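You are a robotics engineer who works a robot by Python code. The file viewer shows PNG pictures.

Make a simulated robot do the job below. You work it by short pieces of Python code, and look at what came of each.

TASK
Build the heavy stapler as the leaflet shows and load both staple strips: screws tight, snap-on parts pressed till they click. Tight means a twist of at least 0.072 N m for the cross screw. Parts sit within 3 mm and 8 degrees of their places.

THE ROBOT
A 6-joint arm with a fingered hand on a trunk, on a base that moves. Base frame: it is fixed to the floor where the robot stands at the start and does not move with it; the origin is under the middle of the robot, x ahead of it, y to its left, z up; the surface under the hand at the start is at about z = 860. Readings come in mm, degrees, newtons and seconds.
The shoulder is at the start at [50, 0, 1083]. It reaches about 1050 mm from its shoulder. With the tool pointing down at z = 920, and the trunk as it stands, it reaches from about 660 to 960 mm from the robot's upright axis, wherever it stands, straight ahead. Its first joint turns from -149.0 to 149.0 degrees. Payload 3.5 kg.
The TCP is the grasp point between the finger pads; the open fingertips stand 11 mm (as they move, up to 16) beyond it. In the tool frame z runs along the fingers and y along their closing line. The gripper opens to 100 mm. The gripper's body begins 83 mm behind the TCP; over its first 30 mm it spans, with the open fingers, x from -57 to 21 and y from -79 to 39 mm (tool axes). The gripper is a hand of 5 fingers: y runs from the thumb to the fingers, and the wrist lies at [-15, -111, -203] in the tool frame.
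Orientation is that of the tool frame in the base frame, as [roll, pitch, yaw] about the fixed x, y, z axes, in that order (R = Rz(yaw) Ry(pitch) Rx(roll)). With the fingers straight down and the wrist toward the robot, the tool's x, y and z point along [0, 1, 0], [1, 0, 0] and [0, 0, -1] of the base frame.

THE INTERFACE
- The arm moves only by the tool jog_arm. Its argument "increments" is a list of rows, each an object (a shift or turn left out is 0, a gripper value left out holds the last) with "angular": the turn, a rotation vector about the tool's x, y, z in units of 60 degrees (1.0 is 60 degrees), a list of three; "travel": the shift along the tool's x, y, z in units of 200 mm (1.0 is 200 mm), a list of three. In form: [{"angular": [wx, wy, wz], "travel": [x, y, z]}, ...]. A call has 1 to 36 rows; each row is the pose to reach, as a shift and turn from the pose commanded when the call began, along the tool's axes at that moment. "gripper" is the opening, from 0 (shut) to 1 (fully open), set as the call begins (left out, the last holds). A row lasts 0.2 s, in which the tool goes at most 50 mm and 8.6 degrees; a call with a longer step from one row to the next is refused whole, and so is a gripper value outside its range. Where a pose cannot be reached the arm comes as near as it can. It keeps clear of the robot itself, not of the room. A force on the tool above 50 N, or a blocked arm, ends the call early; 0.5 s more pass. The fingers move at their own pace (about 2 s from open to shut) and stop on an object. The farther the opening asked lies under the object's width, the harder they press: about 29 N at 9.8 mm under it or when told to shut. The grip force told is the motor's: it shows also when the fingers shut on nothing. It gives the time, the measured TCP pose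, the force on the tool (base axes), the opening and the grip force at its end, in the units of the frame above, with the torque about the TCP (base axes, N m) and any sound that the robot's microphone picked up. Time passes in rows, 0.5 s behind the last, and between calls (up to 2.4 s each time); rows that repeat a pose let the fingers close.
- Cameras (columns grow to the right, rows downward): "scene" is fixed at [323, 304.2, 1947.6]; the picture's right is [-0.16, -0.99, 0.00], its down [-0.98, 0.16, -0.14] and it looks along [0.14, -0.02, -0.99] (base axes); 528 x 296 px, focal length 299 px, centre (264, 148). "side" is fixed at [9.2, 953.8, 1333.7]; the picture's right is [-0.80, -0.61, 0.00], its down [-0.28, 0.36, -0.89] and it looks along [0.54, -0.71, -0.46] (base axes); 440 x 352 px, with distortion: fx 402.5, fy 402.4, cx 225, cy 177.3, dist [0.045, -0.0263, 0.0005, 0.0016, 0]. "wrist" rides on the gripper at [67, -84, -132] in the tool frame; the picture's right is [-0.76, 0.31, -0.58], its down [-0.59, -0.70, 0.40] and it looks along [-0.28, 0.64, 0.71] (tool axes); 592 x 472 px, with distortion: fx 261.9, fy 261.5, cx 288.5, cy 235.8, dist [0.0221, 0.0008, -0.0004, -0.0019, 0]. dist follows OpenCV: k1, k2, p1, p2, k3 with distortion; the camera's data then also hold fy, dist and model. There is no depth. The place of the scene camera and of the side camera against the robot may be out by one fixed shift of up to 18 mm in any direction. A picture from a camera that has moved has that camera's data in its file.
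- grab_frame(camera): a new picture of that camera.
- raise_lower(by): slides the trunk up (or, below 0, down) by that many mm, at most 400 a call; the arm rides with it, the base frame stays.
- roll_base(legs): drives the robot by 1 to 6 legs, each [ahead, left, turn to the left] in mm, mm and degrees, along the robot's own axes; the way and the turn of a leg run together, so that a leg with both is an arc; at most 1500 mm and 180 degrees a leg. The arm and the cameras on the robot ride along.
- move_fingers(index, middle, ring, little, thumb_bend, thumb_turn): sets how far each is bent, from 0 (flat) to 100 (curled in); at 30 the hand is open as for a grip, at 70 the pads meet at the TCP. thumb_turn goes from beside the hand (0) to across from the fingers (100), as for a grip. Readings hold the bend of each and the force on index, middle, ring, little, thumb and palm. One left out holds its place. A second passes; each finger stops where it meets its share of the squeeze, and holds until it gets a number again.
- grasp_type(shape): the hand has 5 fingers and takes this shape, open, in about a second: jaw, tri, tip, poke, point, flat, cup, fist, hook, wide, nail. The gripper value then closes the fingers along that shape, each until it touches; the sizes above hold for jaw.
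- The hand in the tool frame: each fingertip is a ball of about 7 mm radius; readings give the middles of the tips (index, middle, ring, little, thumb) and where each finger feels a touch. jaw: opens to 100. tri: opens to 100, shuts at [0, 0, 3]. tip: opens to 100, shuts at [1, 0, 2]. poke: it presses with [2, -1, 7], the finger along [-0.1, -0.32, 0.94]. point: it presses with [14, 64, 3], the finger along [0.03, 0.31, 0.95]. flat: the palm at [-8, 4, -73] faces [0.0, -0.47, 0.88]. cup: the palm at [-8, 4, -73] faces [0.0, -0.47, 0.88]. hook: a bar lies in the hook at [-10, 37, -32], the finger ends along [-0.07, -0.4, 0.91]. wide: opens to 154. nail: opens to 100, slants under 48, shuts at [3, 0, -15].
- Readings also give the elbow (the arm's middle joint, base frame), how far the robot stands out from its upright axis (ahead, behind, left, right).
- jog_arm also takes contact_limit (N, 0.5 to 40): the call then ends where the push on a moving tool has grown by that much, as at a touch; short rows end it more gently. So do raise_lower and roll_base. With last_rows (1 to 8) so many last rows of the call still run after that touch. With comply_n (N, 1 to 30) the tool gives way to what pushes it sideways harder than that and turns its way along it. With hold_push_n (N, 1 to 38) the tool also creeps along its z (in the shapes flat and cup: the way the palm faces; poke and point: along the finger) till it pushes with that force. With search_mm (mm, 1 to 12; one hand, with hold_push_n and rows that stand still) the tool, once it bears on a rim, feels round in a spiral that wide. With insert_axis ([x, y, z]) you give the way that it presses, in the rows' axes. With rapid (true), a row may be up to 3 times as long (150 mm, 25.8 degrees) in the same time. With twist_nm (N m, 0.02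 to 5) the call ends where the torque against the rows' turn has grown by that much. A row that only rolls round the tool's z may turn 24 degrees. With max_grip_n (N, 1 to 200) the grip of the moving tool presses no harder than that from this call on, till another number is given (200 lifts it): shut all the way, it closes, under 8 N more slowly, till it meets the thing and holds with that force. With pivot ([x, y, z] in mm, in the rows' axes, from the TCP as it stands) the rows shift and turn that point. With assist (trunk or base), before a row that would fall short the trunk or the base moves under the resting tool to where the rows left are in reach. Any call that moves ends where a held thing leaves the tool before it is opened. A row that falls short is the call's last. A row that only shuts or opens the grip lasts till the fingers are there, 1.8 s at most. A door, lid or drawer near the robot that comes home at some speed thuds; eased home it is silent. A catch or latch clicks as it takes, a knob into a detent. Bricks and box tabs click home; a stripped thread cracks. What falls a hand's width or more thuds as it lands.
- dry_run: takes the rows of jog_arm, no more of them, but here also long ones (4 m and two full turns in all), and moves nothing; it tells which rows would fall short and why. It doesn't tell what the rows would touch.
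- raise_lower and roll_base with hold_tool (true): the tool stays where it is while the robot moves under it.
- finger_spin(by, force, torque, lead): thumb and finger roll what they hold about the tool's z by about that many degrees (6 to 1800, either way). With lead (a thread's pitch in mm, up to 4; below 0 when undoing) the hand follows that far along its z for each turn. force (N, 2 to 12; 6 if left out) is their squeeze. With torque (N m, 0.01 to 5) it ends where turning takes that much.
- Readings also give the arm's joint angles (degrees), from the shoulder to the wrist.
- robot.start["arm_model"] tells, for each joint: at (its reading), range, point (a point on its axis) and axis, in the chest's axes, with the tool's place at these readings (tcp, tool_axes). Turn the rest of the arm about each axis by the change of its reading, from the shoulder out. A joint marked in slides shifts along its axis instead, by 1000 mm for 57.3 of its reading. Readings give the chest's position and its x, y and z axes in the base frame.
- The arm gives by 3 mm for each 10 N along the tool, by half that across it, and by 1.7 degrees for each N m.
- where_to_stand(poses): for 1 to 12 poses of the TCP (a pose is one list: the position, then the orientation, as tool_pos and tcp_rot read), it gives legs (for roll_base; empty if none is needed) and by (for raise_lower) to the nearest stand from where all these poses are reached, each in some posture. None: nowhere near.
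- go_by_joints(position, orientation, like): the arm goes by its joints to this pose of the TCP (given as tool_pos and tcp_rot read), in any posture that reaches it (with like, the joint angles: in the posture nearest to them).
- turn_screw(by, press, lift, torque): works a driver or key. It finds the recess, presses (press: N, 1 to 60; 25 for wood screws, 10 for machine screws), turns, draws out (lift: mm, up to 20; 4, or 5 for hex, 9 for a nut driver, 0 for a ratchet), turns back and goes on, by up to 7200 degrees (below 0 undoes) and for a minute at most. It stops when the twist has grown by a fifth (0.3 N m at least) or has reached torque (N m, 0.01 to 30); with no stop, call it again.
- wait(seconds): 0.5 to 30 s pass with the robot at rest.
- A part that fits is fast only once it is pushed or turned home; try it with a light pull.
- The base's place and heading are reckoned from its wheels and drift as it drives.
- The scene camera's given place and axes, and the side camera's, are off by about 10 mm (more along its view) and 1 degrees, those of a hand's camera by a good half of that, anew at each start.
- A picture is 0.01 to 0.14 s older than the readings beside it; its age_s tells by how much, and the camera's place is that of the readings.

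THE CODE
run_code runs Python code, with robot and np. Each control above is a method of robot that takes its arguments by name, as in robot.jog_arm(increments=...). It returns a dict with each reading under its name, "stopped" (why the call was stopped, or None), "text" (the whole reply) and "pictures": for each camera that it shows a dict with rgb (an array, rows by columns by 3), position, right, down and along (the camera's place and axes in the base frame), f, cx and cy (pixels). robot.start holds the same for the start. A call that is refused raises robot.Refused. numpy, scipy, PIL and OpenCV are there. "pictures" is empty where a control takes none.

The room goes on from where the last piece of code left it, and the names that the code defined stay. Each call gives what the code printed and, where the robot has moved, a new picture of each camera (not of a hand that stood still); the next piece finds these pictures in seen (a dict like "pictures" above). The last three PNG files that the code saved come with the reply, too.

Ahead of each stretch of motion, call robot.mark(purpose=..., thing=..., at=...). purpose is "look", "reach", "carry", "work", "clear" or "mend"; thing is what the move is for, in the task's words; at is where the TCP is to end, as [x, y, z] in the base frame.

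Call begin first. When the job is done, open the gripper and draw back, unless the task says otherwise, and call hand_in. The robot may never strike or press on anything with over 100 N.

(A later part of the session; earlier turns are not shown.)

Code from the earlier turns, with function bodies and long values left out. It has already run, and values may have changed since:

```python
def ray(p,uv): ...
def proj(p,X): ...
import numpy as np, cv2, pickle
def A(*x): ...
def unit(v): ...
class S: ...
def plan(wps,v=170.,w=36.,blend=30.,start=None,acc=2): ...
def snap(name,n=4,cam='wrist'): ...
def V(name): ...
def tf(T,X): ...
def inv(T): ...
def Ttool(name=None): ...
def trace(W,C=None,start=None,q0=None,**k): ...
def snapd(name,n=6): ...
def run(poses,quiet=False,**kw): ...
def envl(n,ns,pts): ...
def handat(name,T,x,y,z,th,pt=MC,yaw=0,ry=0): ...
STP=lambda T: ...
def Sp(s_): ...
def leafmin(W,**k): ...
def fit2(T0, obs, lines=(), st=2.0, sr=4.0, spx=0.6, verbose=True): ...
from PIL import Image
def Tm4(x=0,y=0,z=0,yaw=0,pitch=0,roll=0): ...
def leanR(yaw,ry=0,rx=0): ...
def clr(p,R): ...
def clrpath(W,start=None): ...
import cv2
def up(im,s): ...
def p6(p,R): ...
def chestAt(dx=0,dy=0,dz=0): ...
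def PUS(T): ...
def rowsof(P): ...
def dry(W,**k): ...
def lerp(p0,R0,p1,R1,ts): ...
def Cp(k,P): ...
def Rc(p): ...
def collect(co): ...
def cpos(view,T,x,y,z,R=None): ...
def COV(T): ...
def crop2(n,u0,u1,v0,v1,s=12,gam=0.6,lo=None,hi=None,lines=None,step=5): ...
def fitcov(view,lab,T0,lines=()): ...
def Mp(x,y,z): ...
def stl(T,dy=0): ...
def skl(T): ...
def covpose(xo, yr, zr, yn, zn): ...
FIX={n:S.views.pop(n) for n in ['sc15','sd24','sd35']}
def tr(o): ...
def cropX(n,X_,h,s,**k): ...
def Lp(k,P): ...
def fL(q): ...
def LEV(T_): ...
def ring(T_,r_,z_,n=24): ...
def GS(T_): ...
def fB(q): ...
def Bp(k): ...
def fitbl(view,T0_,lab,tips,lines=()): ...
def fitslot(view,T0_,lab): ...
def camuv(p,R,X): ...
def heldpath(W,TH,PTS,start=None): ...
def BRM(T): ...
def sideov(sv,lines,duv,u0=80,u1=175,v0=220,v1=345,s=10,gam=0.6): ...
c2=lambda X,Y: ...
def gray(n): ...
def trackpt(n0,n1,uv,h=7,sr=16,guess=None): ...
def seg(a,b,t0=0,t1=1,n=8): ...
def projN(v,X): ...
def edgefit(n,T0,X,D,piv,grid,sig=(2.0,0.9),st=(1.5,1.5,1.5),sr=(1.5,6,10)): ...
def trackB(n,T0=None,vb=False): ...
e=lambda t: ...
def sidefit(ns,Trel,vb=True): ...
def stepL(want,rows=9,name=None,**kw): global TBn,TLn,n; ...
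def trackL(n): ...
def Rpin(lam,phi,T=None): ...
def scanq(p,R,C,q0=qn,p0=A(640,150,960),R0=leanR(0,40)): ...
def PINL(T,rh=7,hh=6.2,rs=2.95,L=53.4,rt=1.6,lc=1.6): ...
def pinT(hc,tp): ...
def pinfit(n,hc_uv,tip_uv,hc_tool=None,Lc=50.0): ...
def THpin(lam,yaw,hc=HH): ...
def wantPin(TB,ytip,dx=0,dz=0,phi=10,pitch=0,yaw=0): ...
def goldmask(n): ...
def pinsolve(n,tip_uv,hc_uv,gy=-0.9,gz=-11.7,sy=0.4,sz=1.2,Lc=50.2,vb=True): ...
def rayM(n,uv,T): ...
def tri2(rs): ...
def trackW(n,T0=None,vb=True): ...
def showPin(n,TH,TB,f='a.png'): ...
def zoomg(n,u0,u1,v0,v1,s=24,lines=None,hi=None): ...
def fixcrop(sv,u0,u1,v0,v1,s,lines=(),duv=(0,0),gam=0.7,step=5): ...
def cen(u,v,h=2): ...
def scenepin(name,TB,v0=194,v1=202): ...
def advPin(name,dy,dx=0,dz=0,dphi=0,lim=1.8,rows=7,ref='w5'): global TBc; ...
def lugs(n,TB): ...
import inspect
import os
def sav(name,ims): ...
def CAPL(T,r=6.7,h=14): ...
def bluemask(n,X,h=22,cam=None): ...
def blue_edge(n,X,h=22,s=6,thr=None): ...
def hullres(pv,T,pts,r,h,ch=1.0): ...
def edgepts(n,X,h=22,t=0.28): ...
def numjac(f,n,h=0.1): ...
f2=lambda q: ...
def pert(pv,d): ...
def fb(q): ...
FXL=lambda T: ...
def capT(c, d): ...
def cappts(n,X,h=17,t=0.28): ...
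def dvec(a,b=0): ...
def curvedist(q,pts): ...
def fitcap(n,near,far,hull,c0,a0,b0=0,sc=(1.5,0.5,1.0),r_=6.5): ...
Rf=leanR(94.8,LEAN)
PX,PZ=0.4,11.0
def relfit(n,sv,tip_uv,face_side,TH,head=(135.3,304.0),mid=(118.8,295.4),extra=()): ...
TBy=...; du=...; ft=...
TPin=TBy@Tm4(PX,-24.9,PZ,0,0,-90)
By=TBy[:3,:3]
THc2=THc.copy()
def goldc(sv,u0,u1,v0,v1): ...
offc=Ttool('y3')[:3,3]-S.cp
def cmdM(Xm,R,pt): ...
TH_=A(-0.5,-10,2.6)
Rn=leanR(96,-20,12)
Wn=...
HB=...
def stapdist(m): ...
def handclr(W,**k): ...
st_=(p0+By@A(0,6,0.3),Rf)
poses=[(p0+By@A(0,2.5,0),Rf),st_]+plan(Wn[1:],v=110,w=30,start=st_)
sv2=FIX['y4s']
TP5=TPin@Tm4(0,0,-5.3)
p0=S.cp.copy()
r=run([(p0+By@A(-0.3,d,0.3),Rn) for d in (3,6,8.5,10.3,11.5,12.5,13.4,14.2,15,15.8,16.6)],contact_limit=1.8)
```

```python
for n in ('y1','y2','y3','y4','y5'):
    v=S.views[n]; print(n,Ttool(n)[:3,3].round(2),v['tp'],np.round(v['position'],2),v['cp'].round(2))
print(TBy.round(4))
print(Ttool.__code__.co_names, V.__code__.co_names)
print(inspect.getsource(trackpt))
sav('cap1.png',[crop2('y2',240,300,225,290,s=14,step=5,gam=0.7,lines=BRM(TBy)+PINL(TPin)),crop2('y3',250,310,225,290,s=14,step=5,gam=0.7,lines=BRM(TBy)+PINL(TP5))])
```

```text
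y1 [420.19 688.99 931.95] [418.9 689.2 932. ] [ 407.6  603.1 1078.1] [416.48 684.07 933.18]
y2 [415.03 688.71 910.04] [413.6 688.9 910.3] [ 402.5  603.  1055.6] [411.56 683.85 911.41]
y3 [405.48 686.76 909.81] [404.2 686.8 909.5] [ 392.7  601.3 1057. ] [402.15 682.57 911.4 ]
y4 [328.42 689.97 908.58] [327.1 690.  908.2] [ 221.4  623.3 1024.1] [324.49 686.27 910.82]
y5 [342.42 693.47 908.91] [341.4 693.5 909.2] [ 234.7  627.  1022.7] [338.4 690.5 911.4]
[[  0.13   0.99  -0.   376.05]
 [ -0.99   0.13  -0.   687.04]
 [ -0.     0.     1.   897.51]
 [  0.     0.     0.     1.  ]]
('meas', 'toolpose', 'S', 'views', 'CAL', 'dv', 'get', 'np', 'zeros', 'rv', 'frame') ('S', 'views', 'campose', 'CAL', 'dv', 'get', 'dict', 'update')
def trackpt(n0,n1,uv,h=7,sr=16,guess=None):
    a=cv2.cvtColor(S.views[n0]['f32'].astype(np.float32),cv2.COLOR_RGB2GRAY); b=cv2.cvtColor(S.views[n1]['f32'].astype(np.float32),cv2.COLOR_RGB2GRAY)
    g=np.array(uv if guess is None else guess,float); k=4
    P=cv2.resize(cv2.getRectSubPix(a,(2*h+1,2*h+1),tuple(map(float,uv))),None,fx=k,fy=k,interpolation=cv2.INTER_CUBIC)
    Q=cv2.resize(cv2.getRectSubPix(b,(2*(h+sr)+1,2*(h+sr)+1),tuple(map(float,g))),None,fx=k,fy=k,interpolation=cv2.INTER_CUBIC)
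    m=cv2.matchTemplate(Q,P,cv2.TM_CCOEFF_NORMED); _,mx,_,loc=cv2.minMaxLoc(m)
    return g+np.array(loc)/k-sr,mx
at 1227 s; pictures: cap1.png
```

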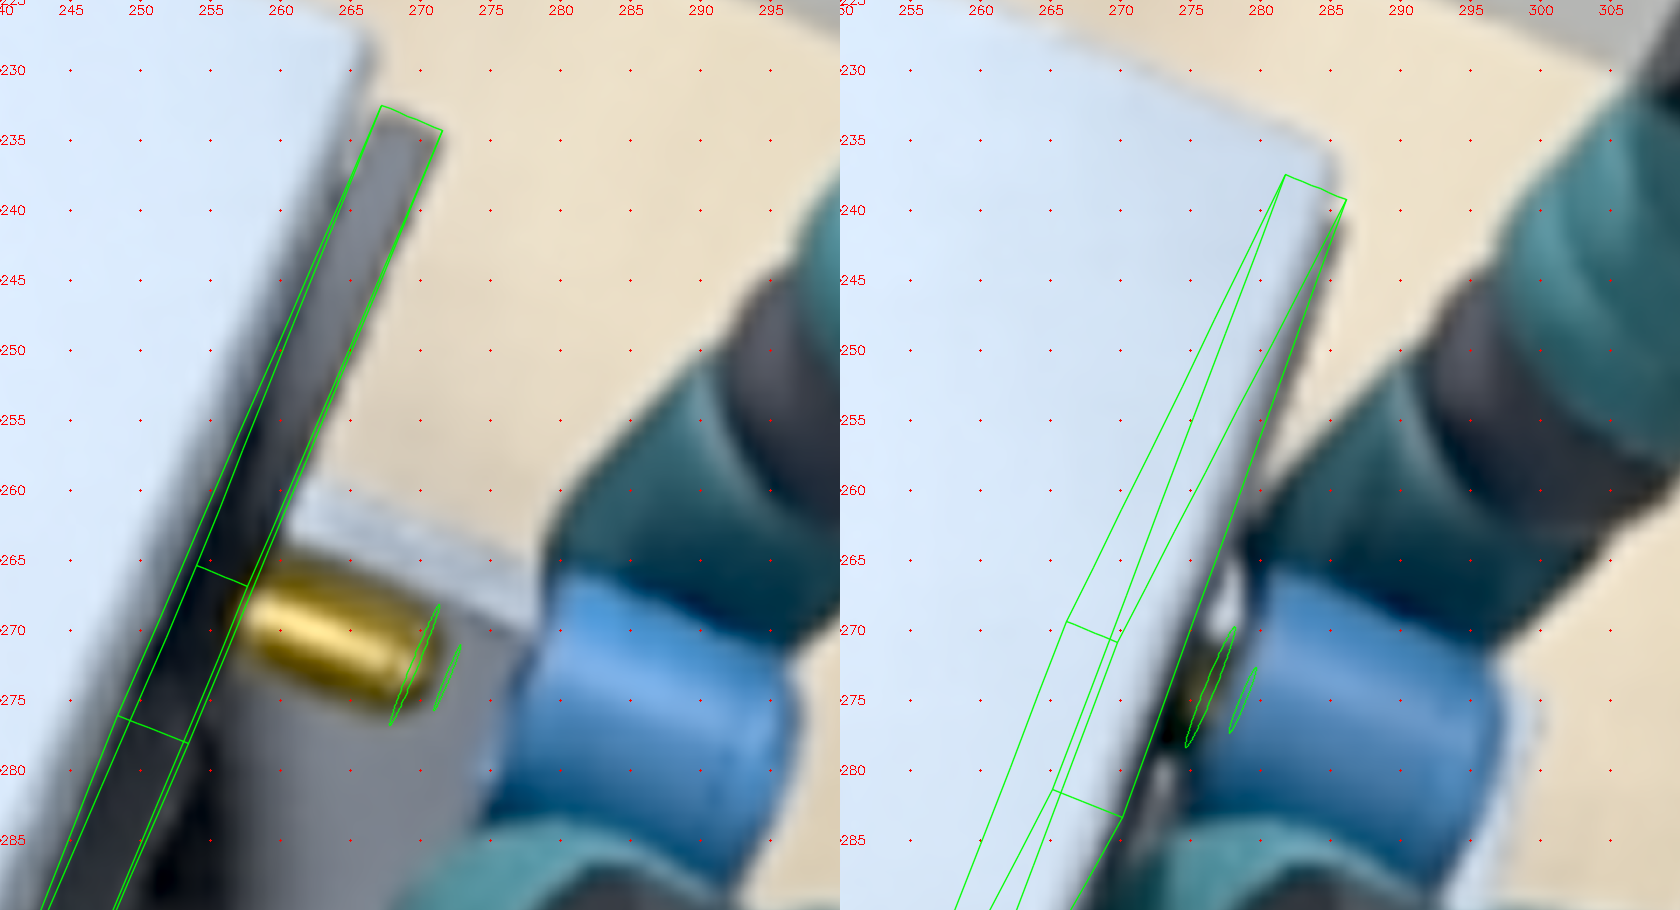

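```python
Rh=leanR(94.8,4.5)
p0=S.cp.copy(); st_=(p0+By@A(0,-7,0.5),Rn)
ft2=ft-0.7*dvec(19.5,-3)
Wb=[(cmdM((-12,-48,58),leanR(96,-16,10),(0,0,0)),leanR(96,-16,10)),(cmdM((-8,-20,88),leanR(96,-7,6),(0,0,0)),leanR(96,-7,6)),(cmdM((0,36,86),leanR(95,3,1),(0,0,0)),leanR(95,3,1)),(cmdM((2,47,50),Rh,(0,0,0)),Rh),(cmdM((0.4,38,12.2),Rh,ft2),Rh,70)]
print(dry([st_]+Wb,v=110,w=30)[:40]); print(handclr(Wb,v=110,w=30,start=st_))
robot.mark(purpose='carry',thing='blue cap',at=Wb[-1][0].tolist())
poses=[(p0+By@A(0,-3,0),Rn),st_]+plan(Wb,v=110,w=30,start=st_)
r=run(poses)
print(r['fingertips'],r['finger forces'],r.get('touch'))
snapd('y6',12); snap('y6s',12,'side'); FIX['y6s']=S.views.pop('y6s'); sv2=FIX['y6s']
print('face in M',tf(inv(TBy)@Ttool('y6'),ft2).round(2), goldc(sv2,126,146,294,313))
THc2[:3,3]=ft2; Tcw=Ttool('y6')@THc2
sav('cap1.png',[fixcrop(sv2,85,145,255,315,15,gam=0.6,lines=PINL(TPin)+CAPL(Tcw,6.5,12.2),duv=du),crop2('y6',180,305,205,305,s=9,step=10,gam=0.8,lines=BRM(TBy)+PINL(TPin)+CAPL(Tcw,6.5,12.2))])
```

```text
every row is in reach
fingertips at the 
[(13, 3), (16, 3), (19, 3), (15, 3), (15, 3), (18, 3), (17, 3), (17, 3), (19, 3), (21, 4), (17, 3), (16, 3), (16, 3)]
t 1230.2 pos [422.2, 688.8, 913.7] rot [179.8, -4.5, -175.2] F [0.7, 0.6, 0.0] T [-0.01, -0.01, -0.02] w 8.7 gf 3.0 stop None
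    touch: [[-0.1, 9.1, 2.3], -, -, -, [0.0, -5.2, 1.3]] | joints allow a turn about the tool's z of: [120.0, -20.0] | stops so far: 1, the hardest at 53 N
    meas-cmd [ 5.17  3.5  -1.02] [ 0.2   0.02 -0.02] q [-47.2, 84.8, 0.0, 16.2, 32.8, -64.3, -55.0] chest z 1183.1
[[1.4, 13.3, 3.7], [-8.3, -14.8, -41.9], [-23.4, -17.4, -49.5], [-31.6, -16.7, -57.1], [0.1, -9.5, 3.2]] [3.3, 0.0, 0.1, 0.1, 3.2, 0.0] [[-0.1, 9.1, 2.3], None, None, None, [0.0, -5.2, 1.3]]
face in M [ 1.39 40.8  12.6 ] (array([134.87, 302.87]), np.float64(79.10555546904604))
at 1230 s; pictures: scene, wrist, side
```

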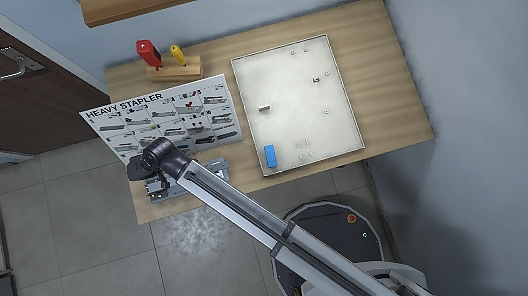

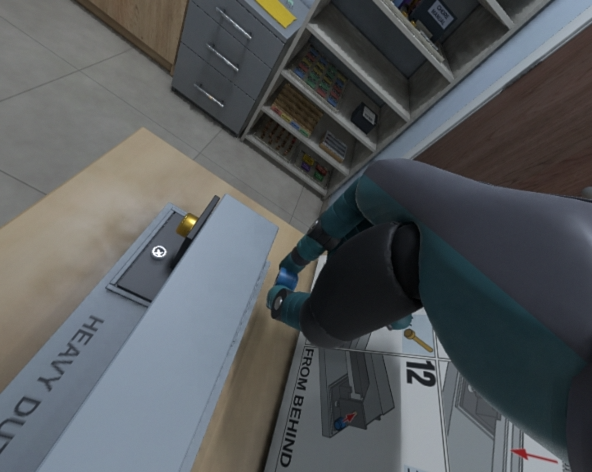

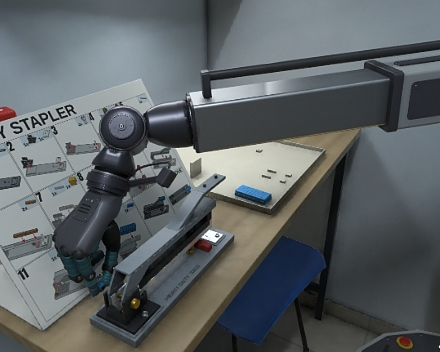

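```python
print(os.path.getmtime('cap1.png'))
sav('c3.png',[fixcrop(sv2,85,145,260,320,15,gam=0.6,lines=PINL(TPin)+CAPL(Tcw,6.5,12.2),duv=du)])
sav('c4.png',[crop2('y6',165,310,185,305,s=11,step=10,gam=0.8,lines=BRM(TBy)+PINL(TPin)+CAPL(Tcw,6.5,12.2))])
print(tf(inv(TBy),V('y6')['position']),tf(inv(TBy),V('y2')['position']))
```

```text
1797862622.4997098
[ 86.22 -10.13 149.88] [ 86.02  17.84 156.14]
at 1230 s; pictures: c3.png, c4.png
```

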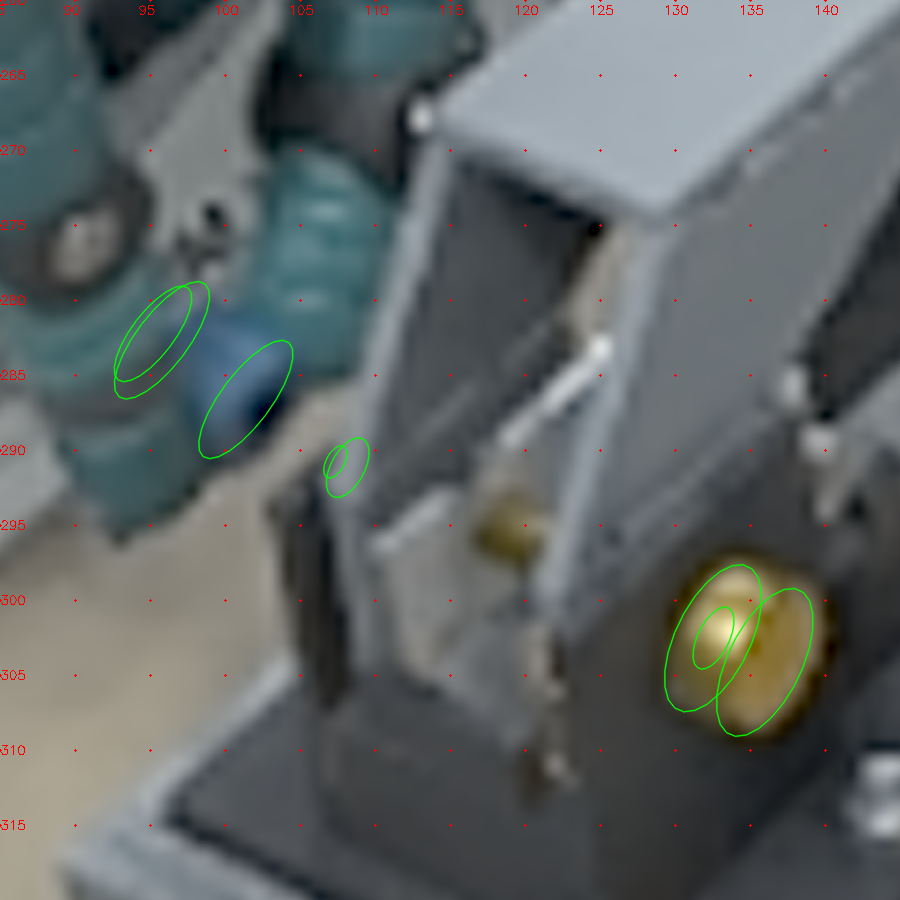

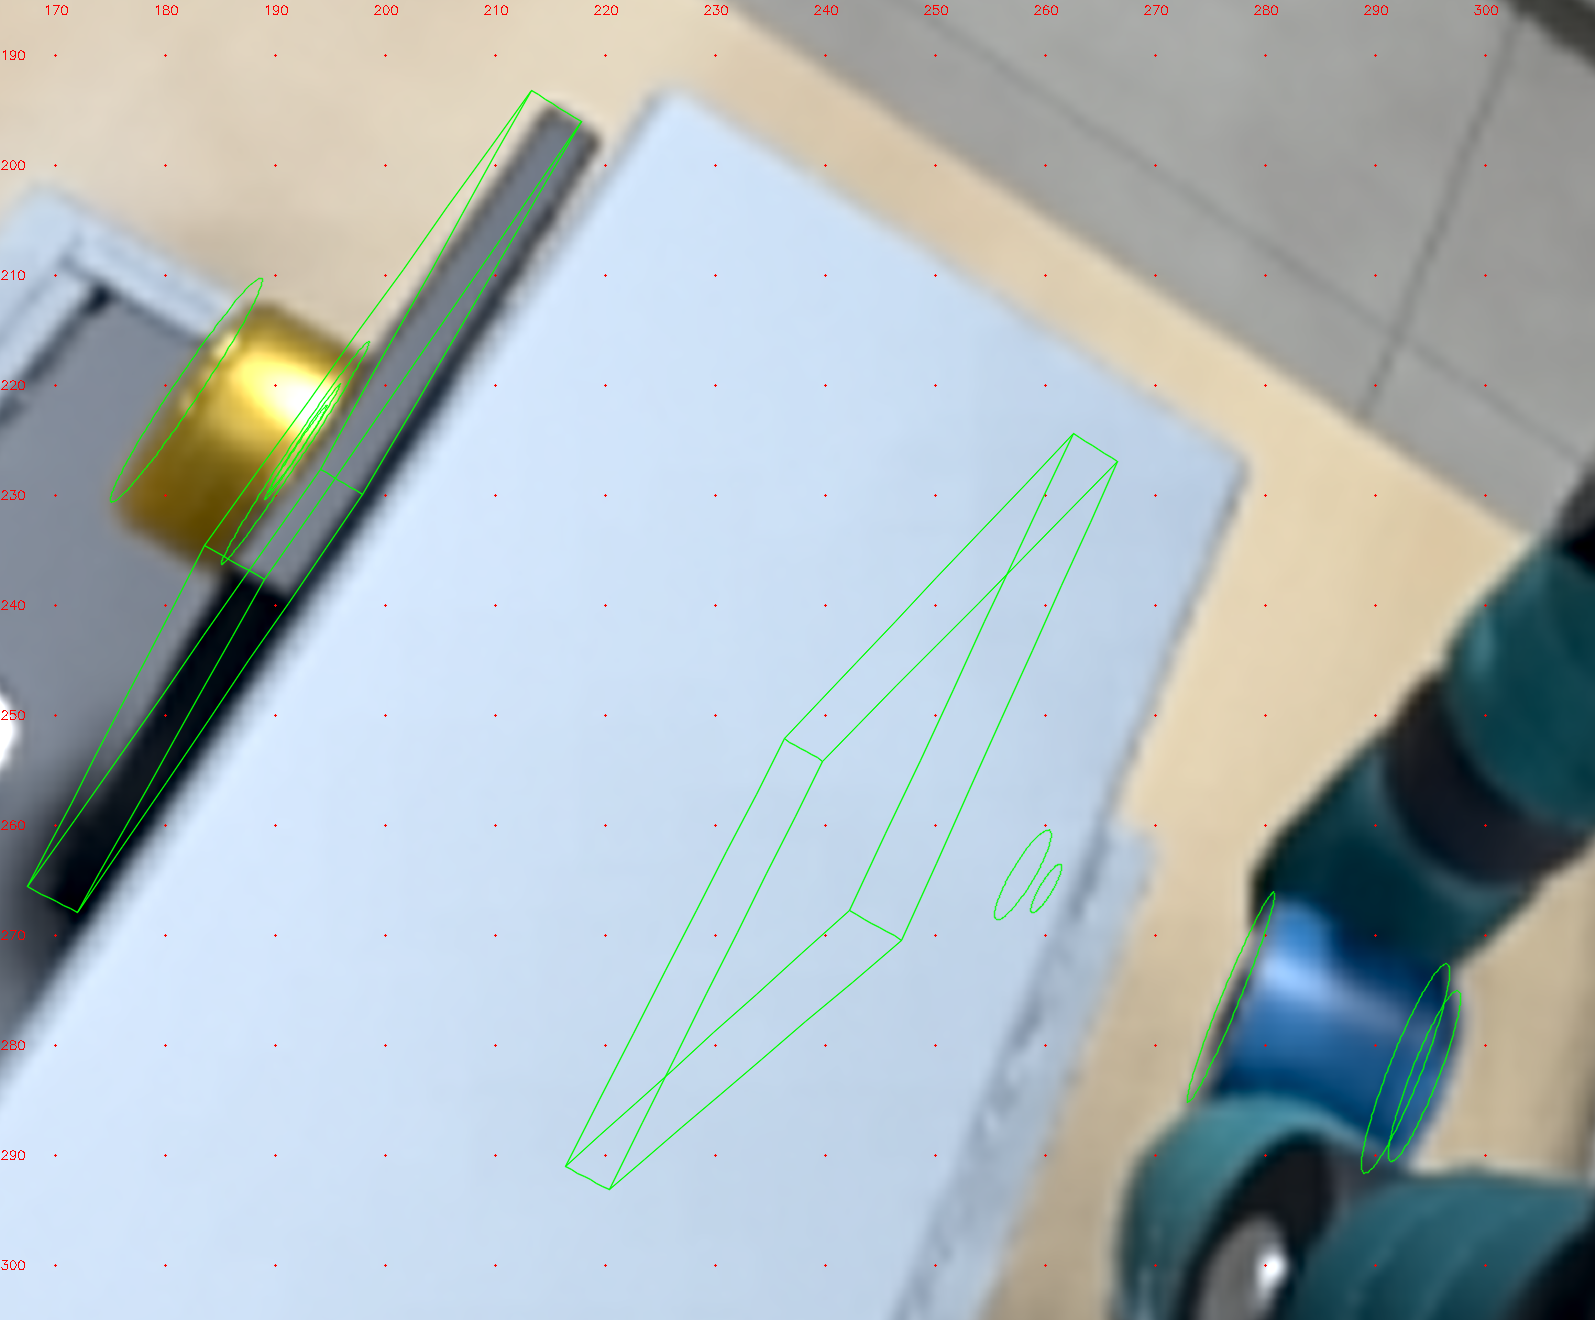

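```python
p0=S.cp.copy()
robot.mark(purpose='look',thing='hinge pin tip',at=(p0+By@A(0,12,0)).tolist())
r=run([(p0+By@A(0,d,0),Rh) for d in (3,7.5,11,12)])
snapd('y7',16); snap('y7s',12,'side'); FIX['y7s']=S.views.pop('y7s'); sv2=FIX['y7s']
print('face in M',tf(inv(TBy)@Ttool('y7'),ft2).round(2), goldc(sv2,126,146,294,313))
Tcw=Ttool('y7')@THc2
sav('c3.png',[crop2('y7',155,205,195,245,s=18,step=5,gam=0.8),crop2('y7',235,305,245,295,s=18,step=5,gam=0.8,lines=PINL(TPin))])
sav('c4.png',[crop2('y7',145,310,175,305,s=10,step=10,gam=0.8)])
```

```text
t 1231.5 pos [433.9, 689.8, 912.7] rot [179.9, -4.5, -175.2] F [0.3, 0.8, 0.6] T [-0.04, -0.02, -0.03] w 8.7 gf 2.6 stop None
    touch: [[-0.2, 8.9, 1.9], -, -, -, [0.2, -4.1, 2.4]] | joints allow a turn about the tool's z of: [120.0, -20.0] | stops so far: 1, the hardest at 53 N
    meas-cmd [ 4.98  2.88 -2.03] [ 0.1   0.01 -0.01] q [-46.6, 84.9, 0.0, 16.7, 33.0, -64.7, -55.5] chest z 1183.1
face in M [ 1.9  52.16 11.58] (array([134.88, 302.87]), np.float64(80.48055562054118))
at 1231 s; pictures: scene, wrist, side, c4.png
```

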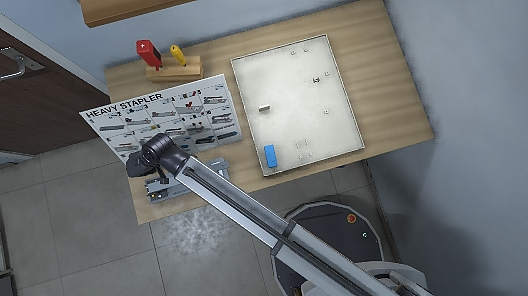

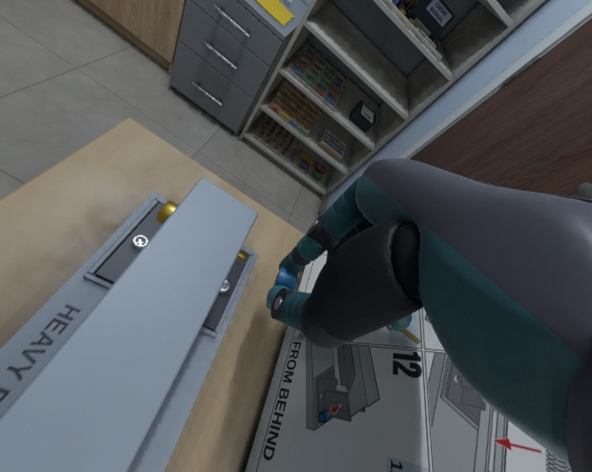

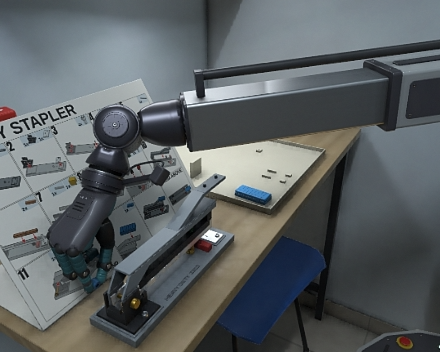

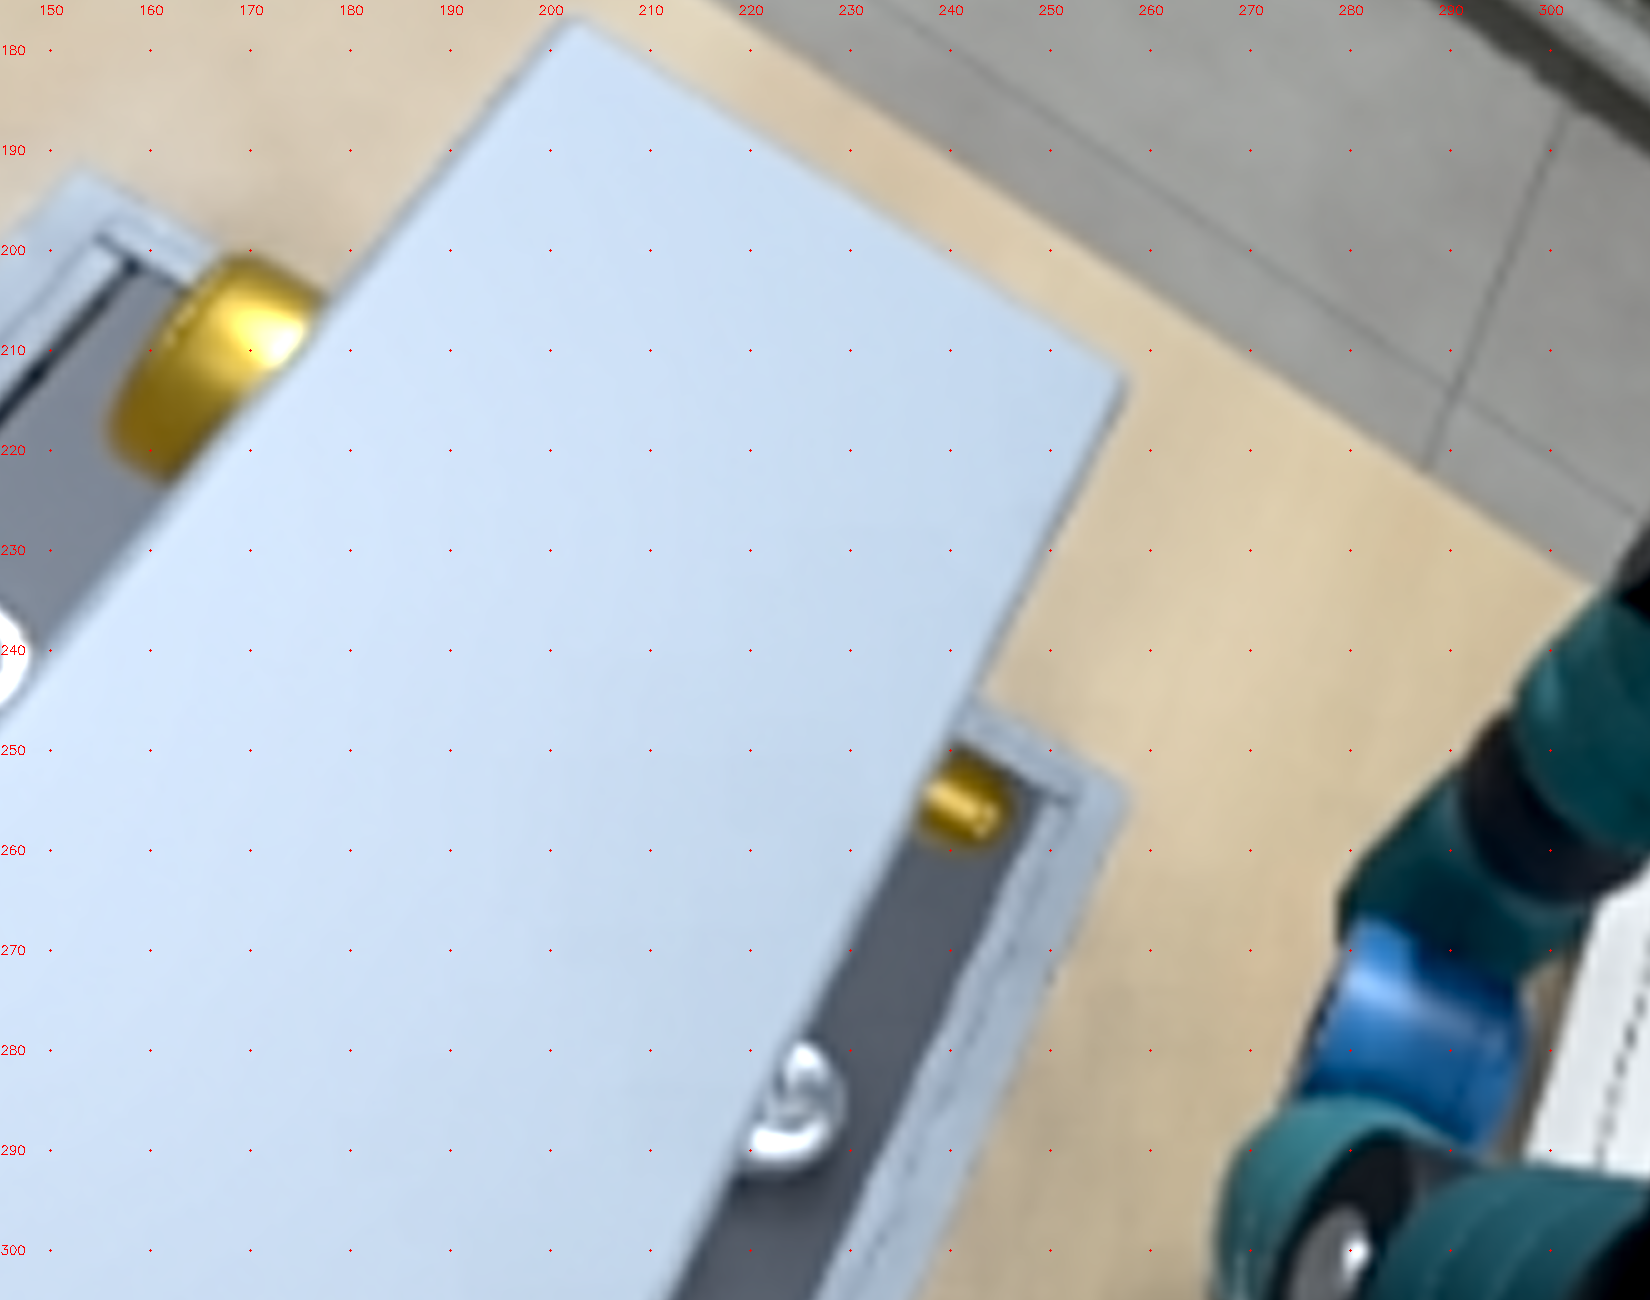

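```python
from scipy.ndimage import map_coordinates
def prof(n,T,y,z,xs,dy=(0,),ch=None):
    pv=V(n); im=S.views[n]['f32'].astype(float); out=0
    for d in dy:
        uv=proj(pv,tf(T,np.array([(x,y+d,z) for x in xs])))
        out=out+np.array([map_coordinates(im[...,c],[uv[:,1],uv[:,0]],order=3,mode='nearest') for c in range(3)]).T
    return out/len(dy)
def crossing(xs,f,lo,hi):
    m=(xs>=lo)&(xs<=hi); x=xs[m]; g=f[m]; a,b=g[:4].mean(),g[-4:].mean(); h=(a+b)/2; i=np.where((g[:-1]-h)*(g[1:]-h)<=0)[0]; i=i[len(i)//2]
    return x[i]+(h-g[i])/(g[i+1]-g[i])*(x[i+1]-x[i])
xs=np.arange(-12,14,0.1)
import matplotlib; matplotlib.use('Agg'); import matplotlib.pyplot as plt
fig,axs=plt.subplots(2,2,figsize=(16,9))
for a_,(n,y) in zip(axs.ravel(),(('y7',-21.6),('y7',26),('y6',-21.2),('y2',23.5))):
    P=prof(n,TBy,y,PZ,xs,dy=(-0.6,0,0.6))
    for c,k in enumerate('rgb'): a_.plot(xs,P[:,c],k)
    a_.set_title(f'{n} {y}'); a_.set_xticks(range(-12,15)); a_.grid()
plt.tight_layout(); plt.savefig('c3.png',dpi=100); plt.close()
sav('c4.png',[crop2('y7',262,302,258,298,s=24,step=5,gam=0.7,lines=CAPL(Tcw,6.6,12.2)),crop2('y7',225,260,240,275,s=24,step=5,gam=0.7,lines=PINL(TPin))])
```

```text
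Traceback (most recent call last):
  File "code588", line 12, in <module>
    import matplotlib; matplotlib.use('Agg'); import matplotlib.pyplot as plt
    ^^^^^^^^^^^^^^^^^
ModuleNotFoundError: No module named 'matplotlib'
at 1231 s; pictures: none, as the robot has not moved
```

```python
def plotp(xs,P,title,w=800,h=400):
    im=np.full((h,w,3),255,np.uint8); X=lambda x:int((x-xs[0])/(xs[-1]-xs[0])*(w-1))
    for x in range(int(np.ceil(xs[0])),int(xs[-1])+1):
        cv2.line(im,(X(x),0),(X(x),h),(220,220,220),1); cv2.putText(im,str(x),(X(x)-8,h-5),0,0.4,(0,0,0),1)
    for c,col in enumerate(((255,0,0),(0,160,0),(0,0,255))):
        cv2.polylines(im,[np.array([(X(x),int(h-20-p/255*(h-40))) for x,p in zip(xs,P[:,c])],np.int32)],False,col,1,cv2.LINE_AA)
    cv2.putText(im,title,(5,15),0,0.5,(0,0,0),1); return im
pl_=[plotp(xs,prof(n,TBy,y,PZ,xs,dy=(-0.6,0,0.6)),f'{n} {y}') for n,y in (('y7',-21.6),('y7',26),('y6',-21.2),('y2',23.5))]
Image.fromarray(np.vstack([np.hstack(pl_[:2]),np.hstack(pl_[2:])])).save('c3.png')
sav('c4.png',[crop2('y7',262,302,258,298,s=24,step=5,gam=0.7,lines=CAPL(Tcw,6.6,12.2)),crop2('y7',225,260,240,275,s=24,step=5,gam=0.7,lines=PINL(TPin))])
```

```text
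at 1231 s; pictures: c3.png, c4.png
```

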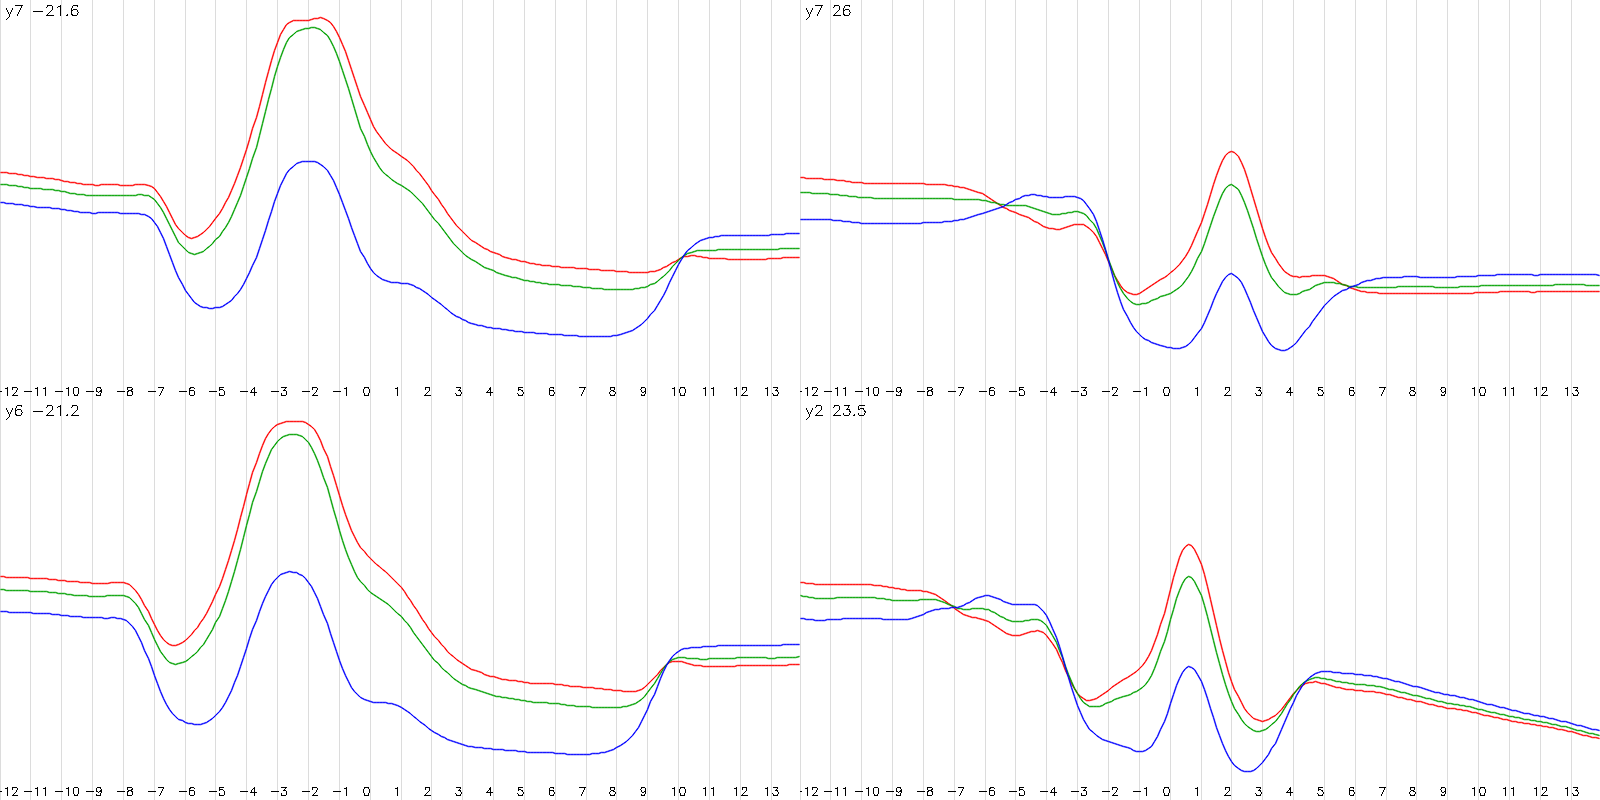

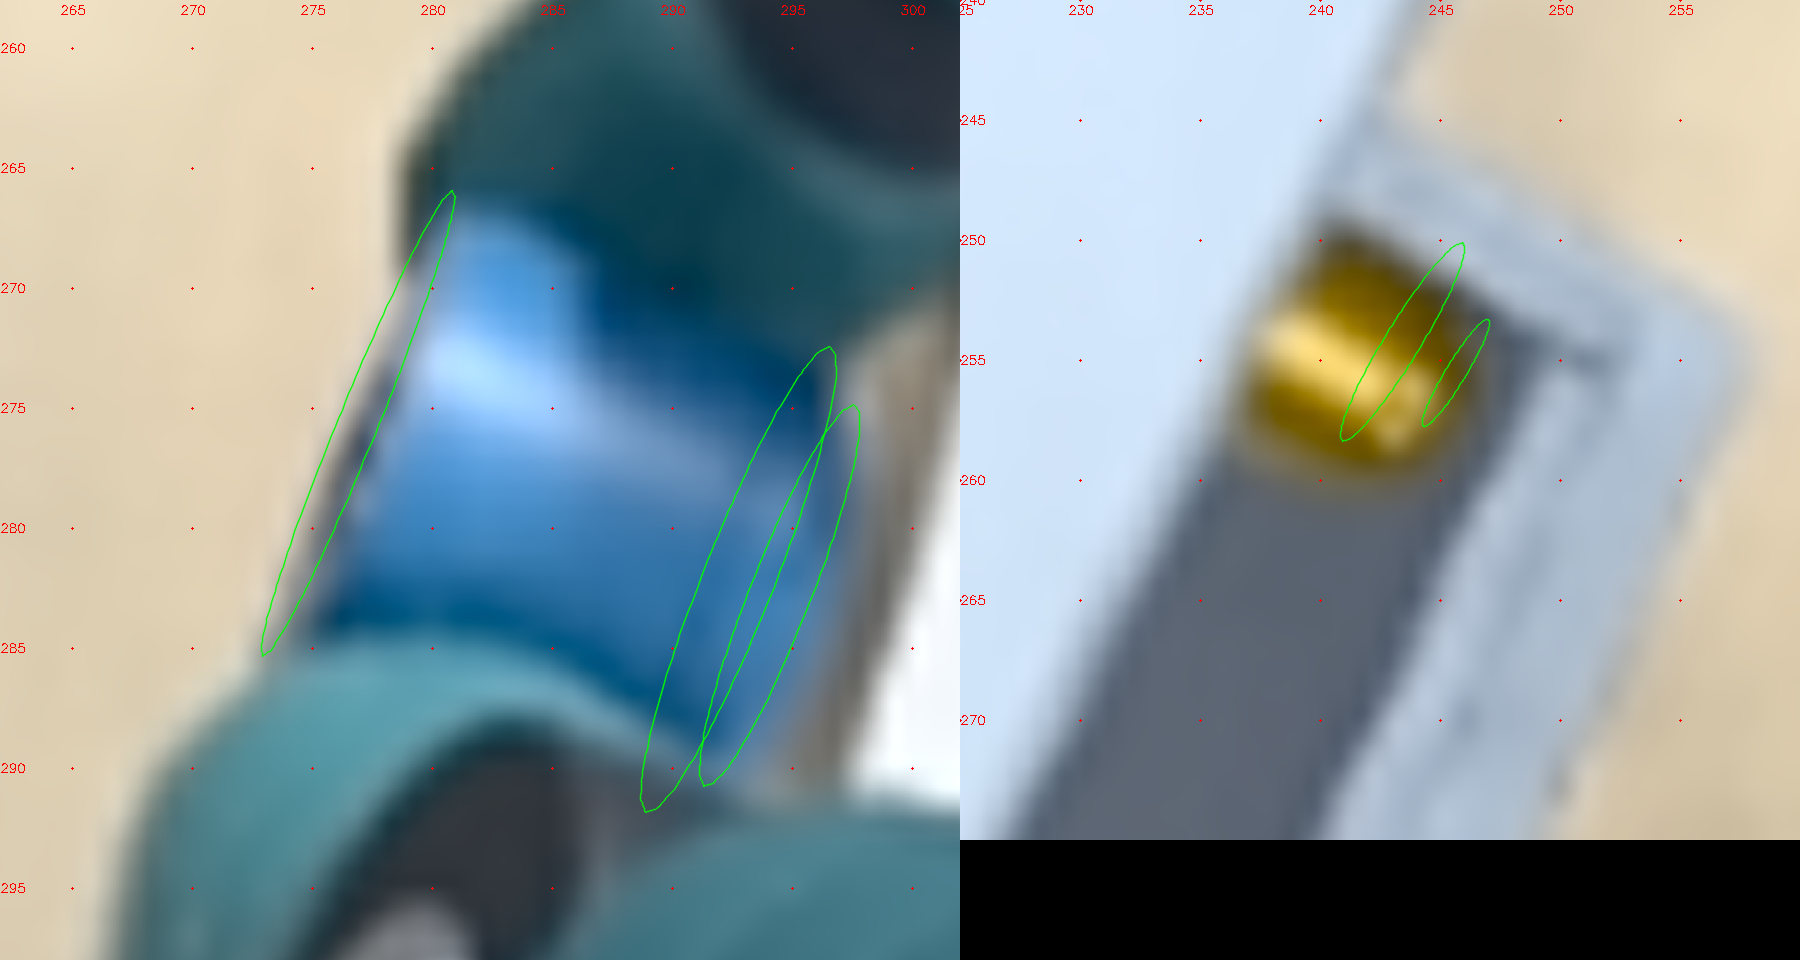

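```python
def headx(n,y=-21.3):
    P=prof(n,TBy,y,PZ,xs,dy=(-0.6,0,0.6))[:,2]; g=np.gradient(P,xs)
    def cen(lo,hi,sg):
        m=(xs>lo)&(xs<hi); w=np.clip(sg*g[m],0,None); w=np.clip(w-0.3*w.max(),0,None); return (w*xs[m]).sum()/w.sum()
    a,b=cen(-10,-5,-1),cen(6.5,12.5,1); return (a+b)/2,b-a
print(headx('y7'),headx('y6'))
def facept(n,uv,ref):
    Tt=Ttool(n); c=tf(inv(Tt),V(n)['position']); d=inv(Tt)[:3,:3]@np.squeeze(ray(V(n),uv)); d=unit(d); return c+d*np.linalg.norm(ref-c)
ft3=facept('y7',(276.9,276.35),ft2); print(ft3,ft2)
def where(n,ftool=None):
    hx,w_=headx(n); m=tf(inv(TBy)@Ttool(n),ft3 if ftool is None else ftool); m[0]-=hx-0.08; m[2]-=PZ; return m
print('y7',where('y7').round(2),'y6',where('y6').round(2))
dM=A(0,31.3,0.9)-where('y7'); print(dM)
p0=S.cp.copy()
robot.mark(purpose='carry',thing='blue cap',at=(p0+By@dM).tolist())
r=run([(p0+By@A(dM[0]*min(1,2*t),dM[1]*t,dM[2]*min(1,2*t)),Rh) for t in (0.15,0.38,0.62,0.8,0.93,1.0)],contact_limit=2.0)
print(r['fingertips'],r['finger forces'],r.get('touch'))
snapd('y8',16); snap('y8s',12,'side'); FIX['y8s']=S.views.pop('y8s'); sv2=FIX['y8s']
print('y8',where('y8').round(2),headx('y8'), goldc(sv2,126,146,294,313))
THc2[:3,3]=ft3; Tcw=Ttool('y8')@THc2
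sav('c3.png',[fixcrop(sv2,85,145,260,320,14,gam=0.6,lines=PINL(TPin)+CAPL(Tcw,6.5,12.2),duv=du),crop2('y8',180,305,195,305,s=8,step=10,gam=0.8,lines=BRM(TBy)+PINL(TPin)+CAPL(Tcw,6.5,12.2))])
```

```text
(np.float64(1.6274522486859868), np.float64(16.08790487931011)) (np.float64(1.0516198449493275), np.float64(16.22299023425181))
[5.86 2.38 4.03] [6.12 2.77 3.88]
y7 [ 0.76 52.39  0.42] y6 [ 0.83 41.03  1.44]
[ -0.76 -21.09   0.48]
t 1232.9 pos [412.5, 686.8, 914.0] rot [179.9, -4.4, -175.2] F [0.0, 0.1, -0.5] T [-0.01, -0.01, 0.03] w 8.7 gf 2.7 stop None
    touch: [[0.1, 8.6, 1.7], -, -, -, [0.2, -5.0, 2.3]] | joints allow a turn about the tool's z of: [120.0, -30.0] | stops so far: 1, the hardest at 53 N
    meas-cmd [ 4.58  1.97 -1.2 ] [ 0.11 -0.09 -0.01] q [-47.7, 84.8, 0.0, 15.8, 32.6, -64.0, -54.6] chest z 1183.1
[[1.4, 13.3, 3.7], [-8.3, -14.8, -41.9], [-23.4, -17.4, -49.5], [-31.6, -16.7, -57.1], [0.1, -9.5, 3.2]] [3.2, 0.1, 0.0, 0.1, 3.3, 0.0] [[0.1, 8.6, 1.7], None, None, None, [0.2, -5.0, 2.3]]
y8 [ 0.6  31.3   1.85] (np.float64(2.0100738482812384), np.float64(16.222089239747817)) (array([134.88, 302.88]), np.float64(80.4777780264616))
at 1233 s; pictures: scene, wrist, side, c3.png
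```

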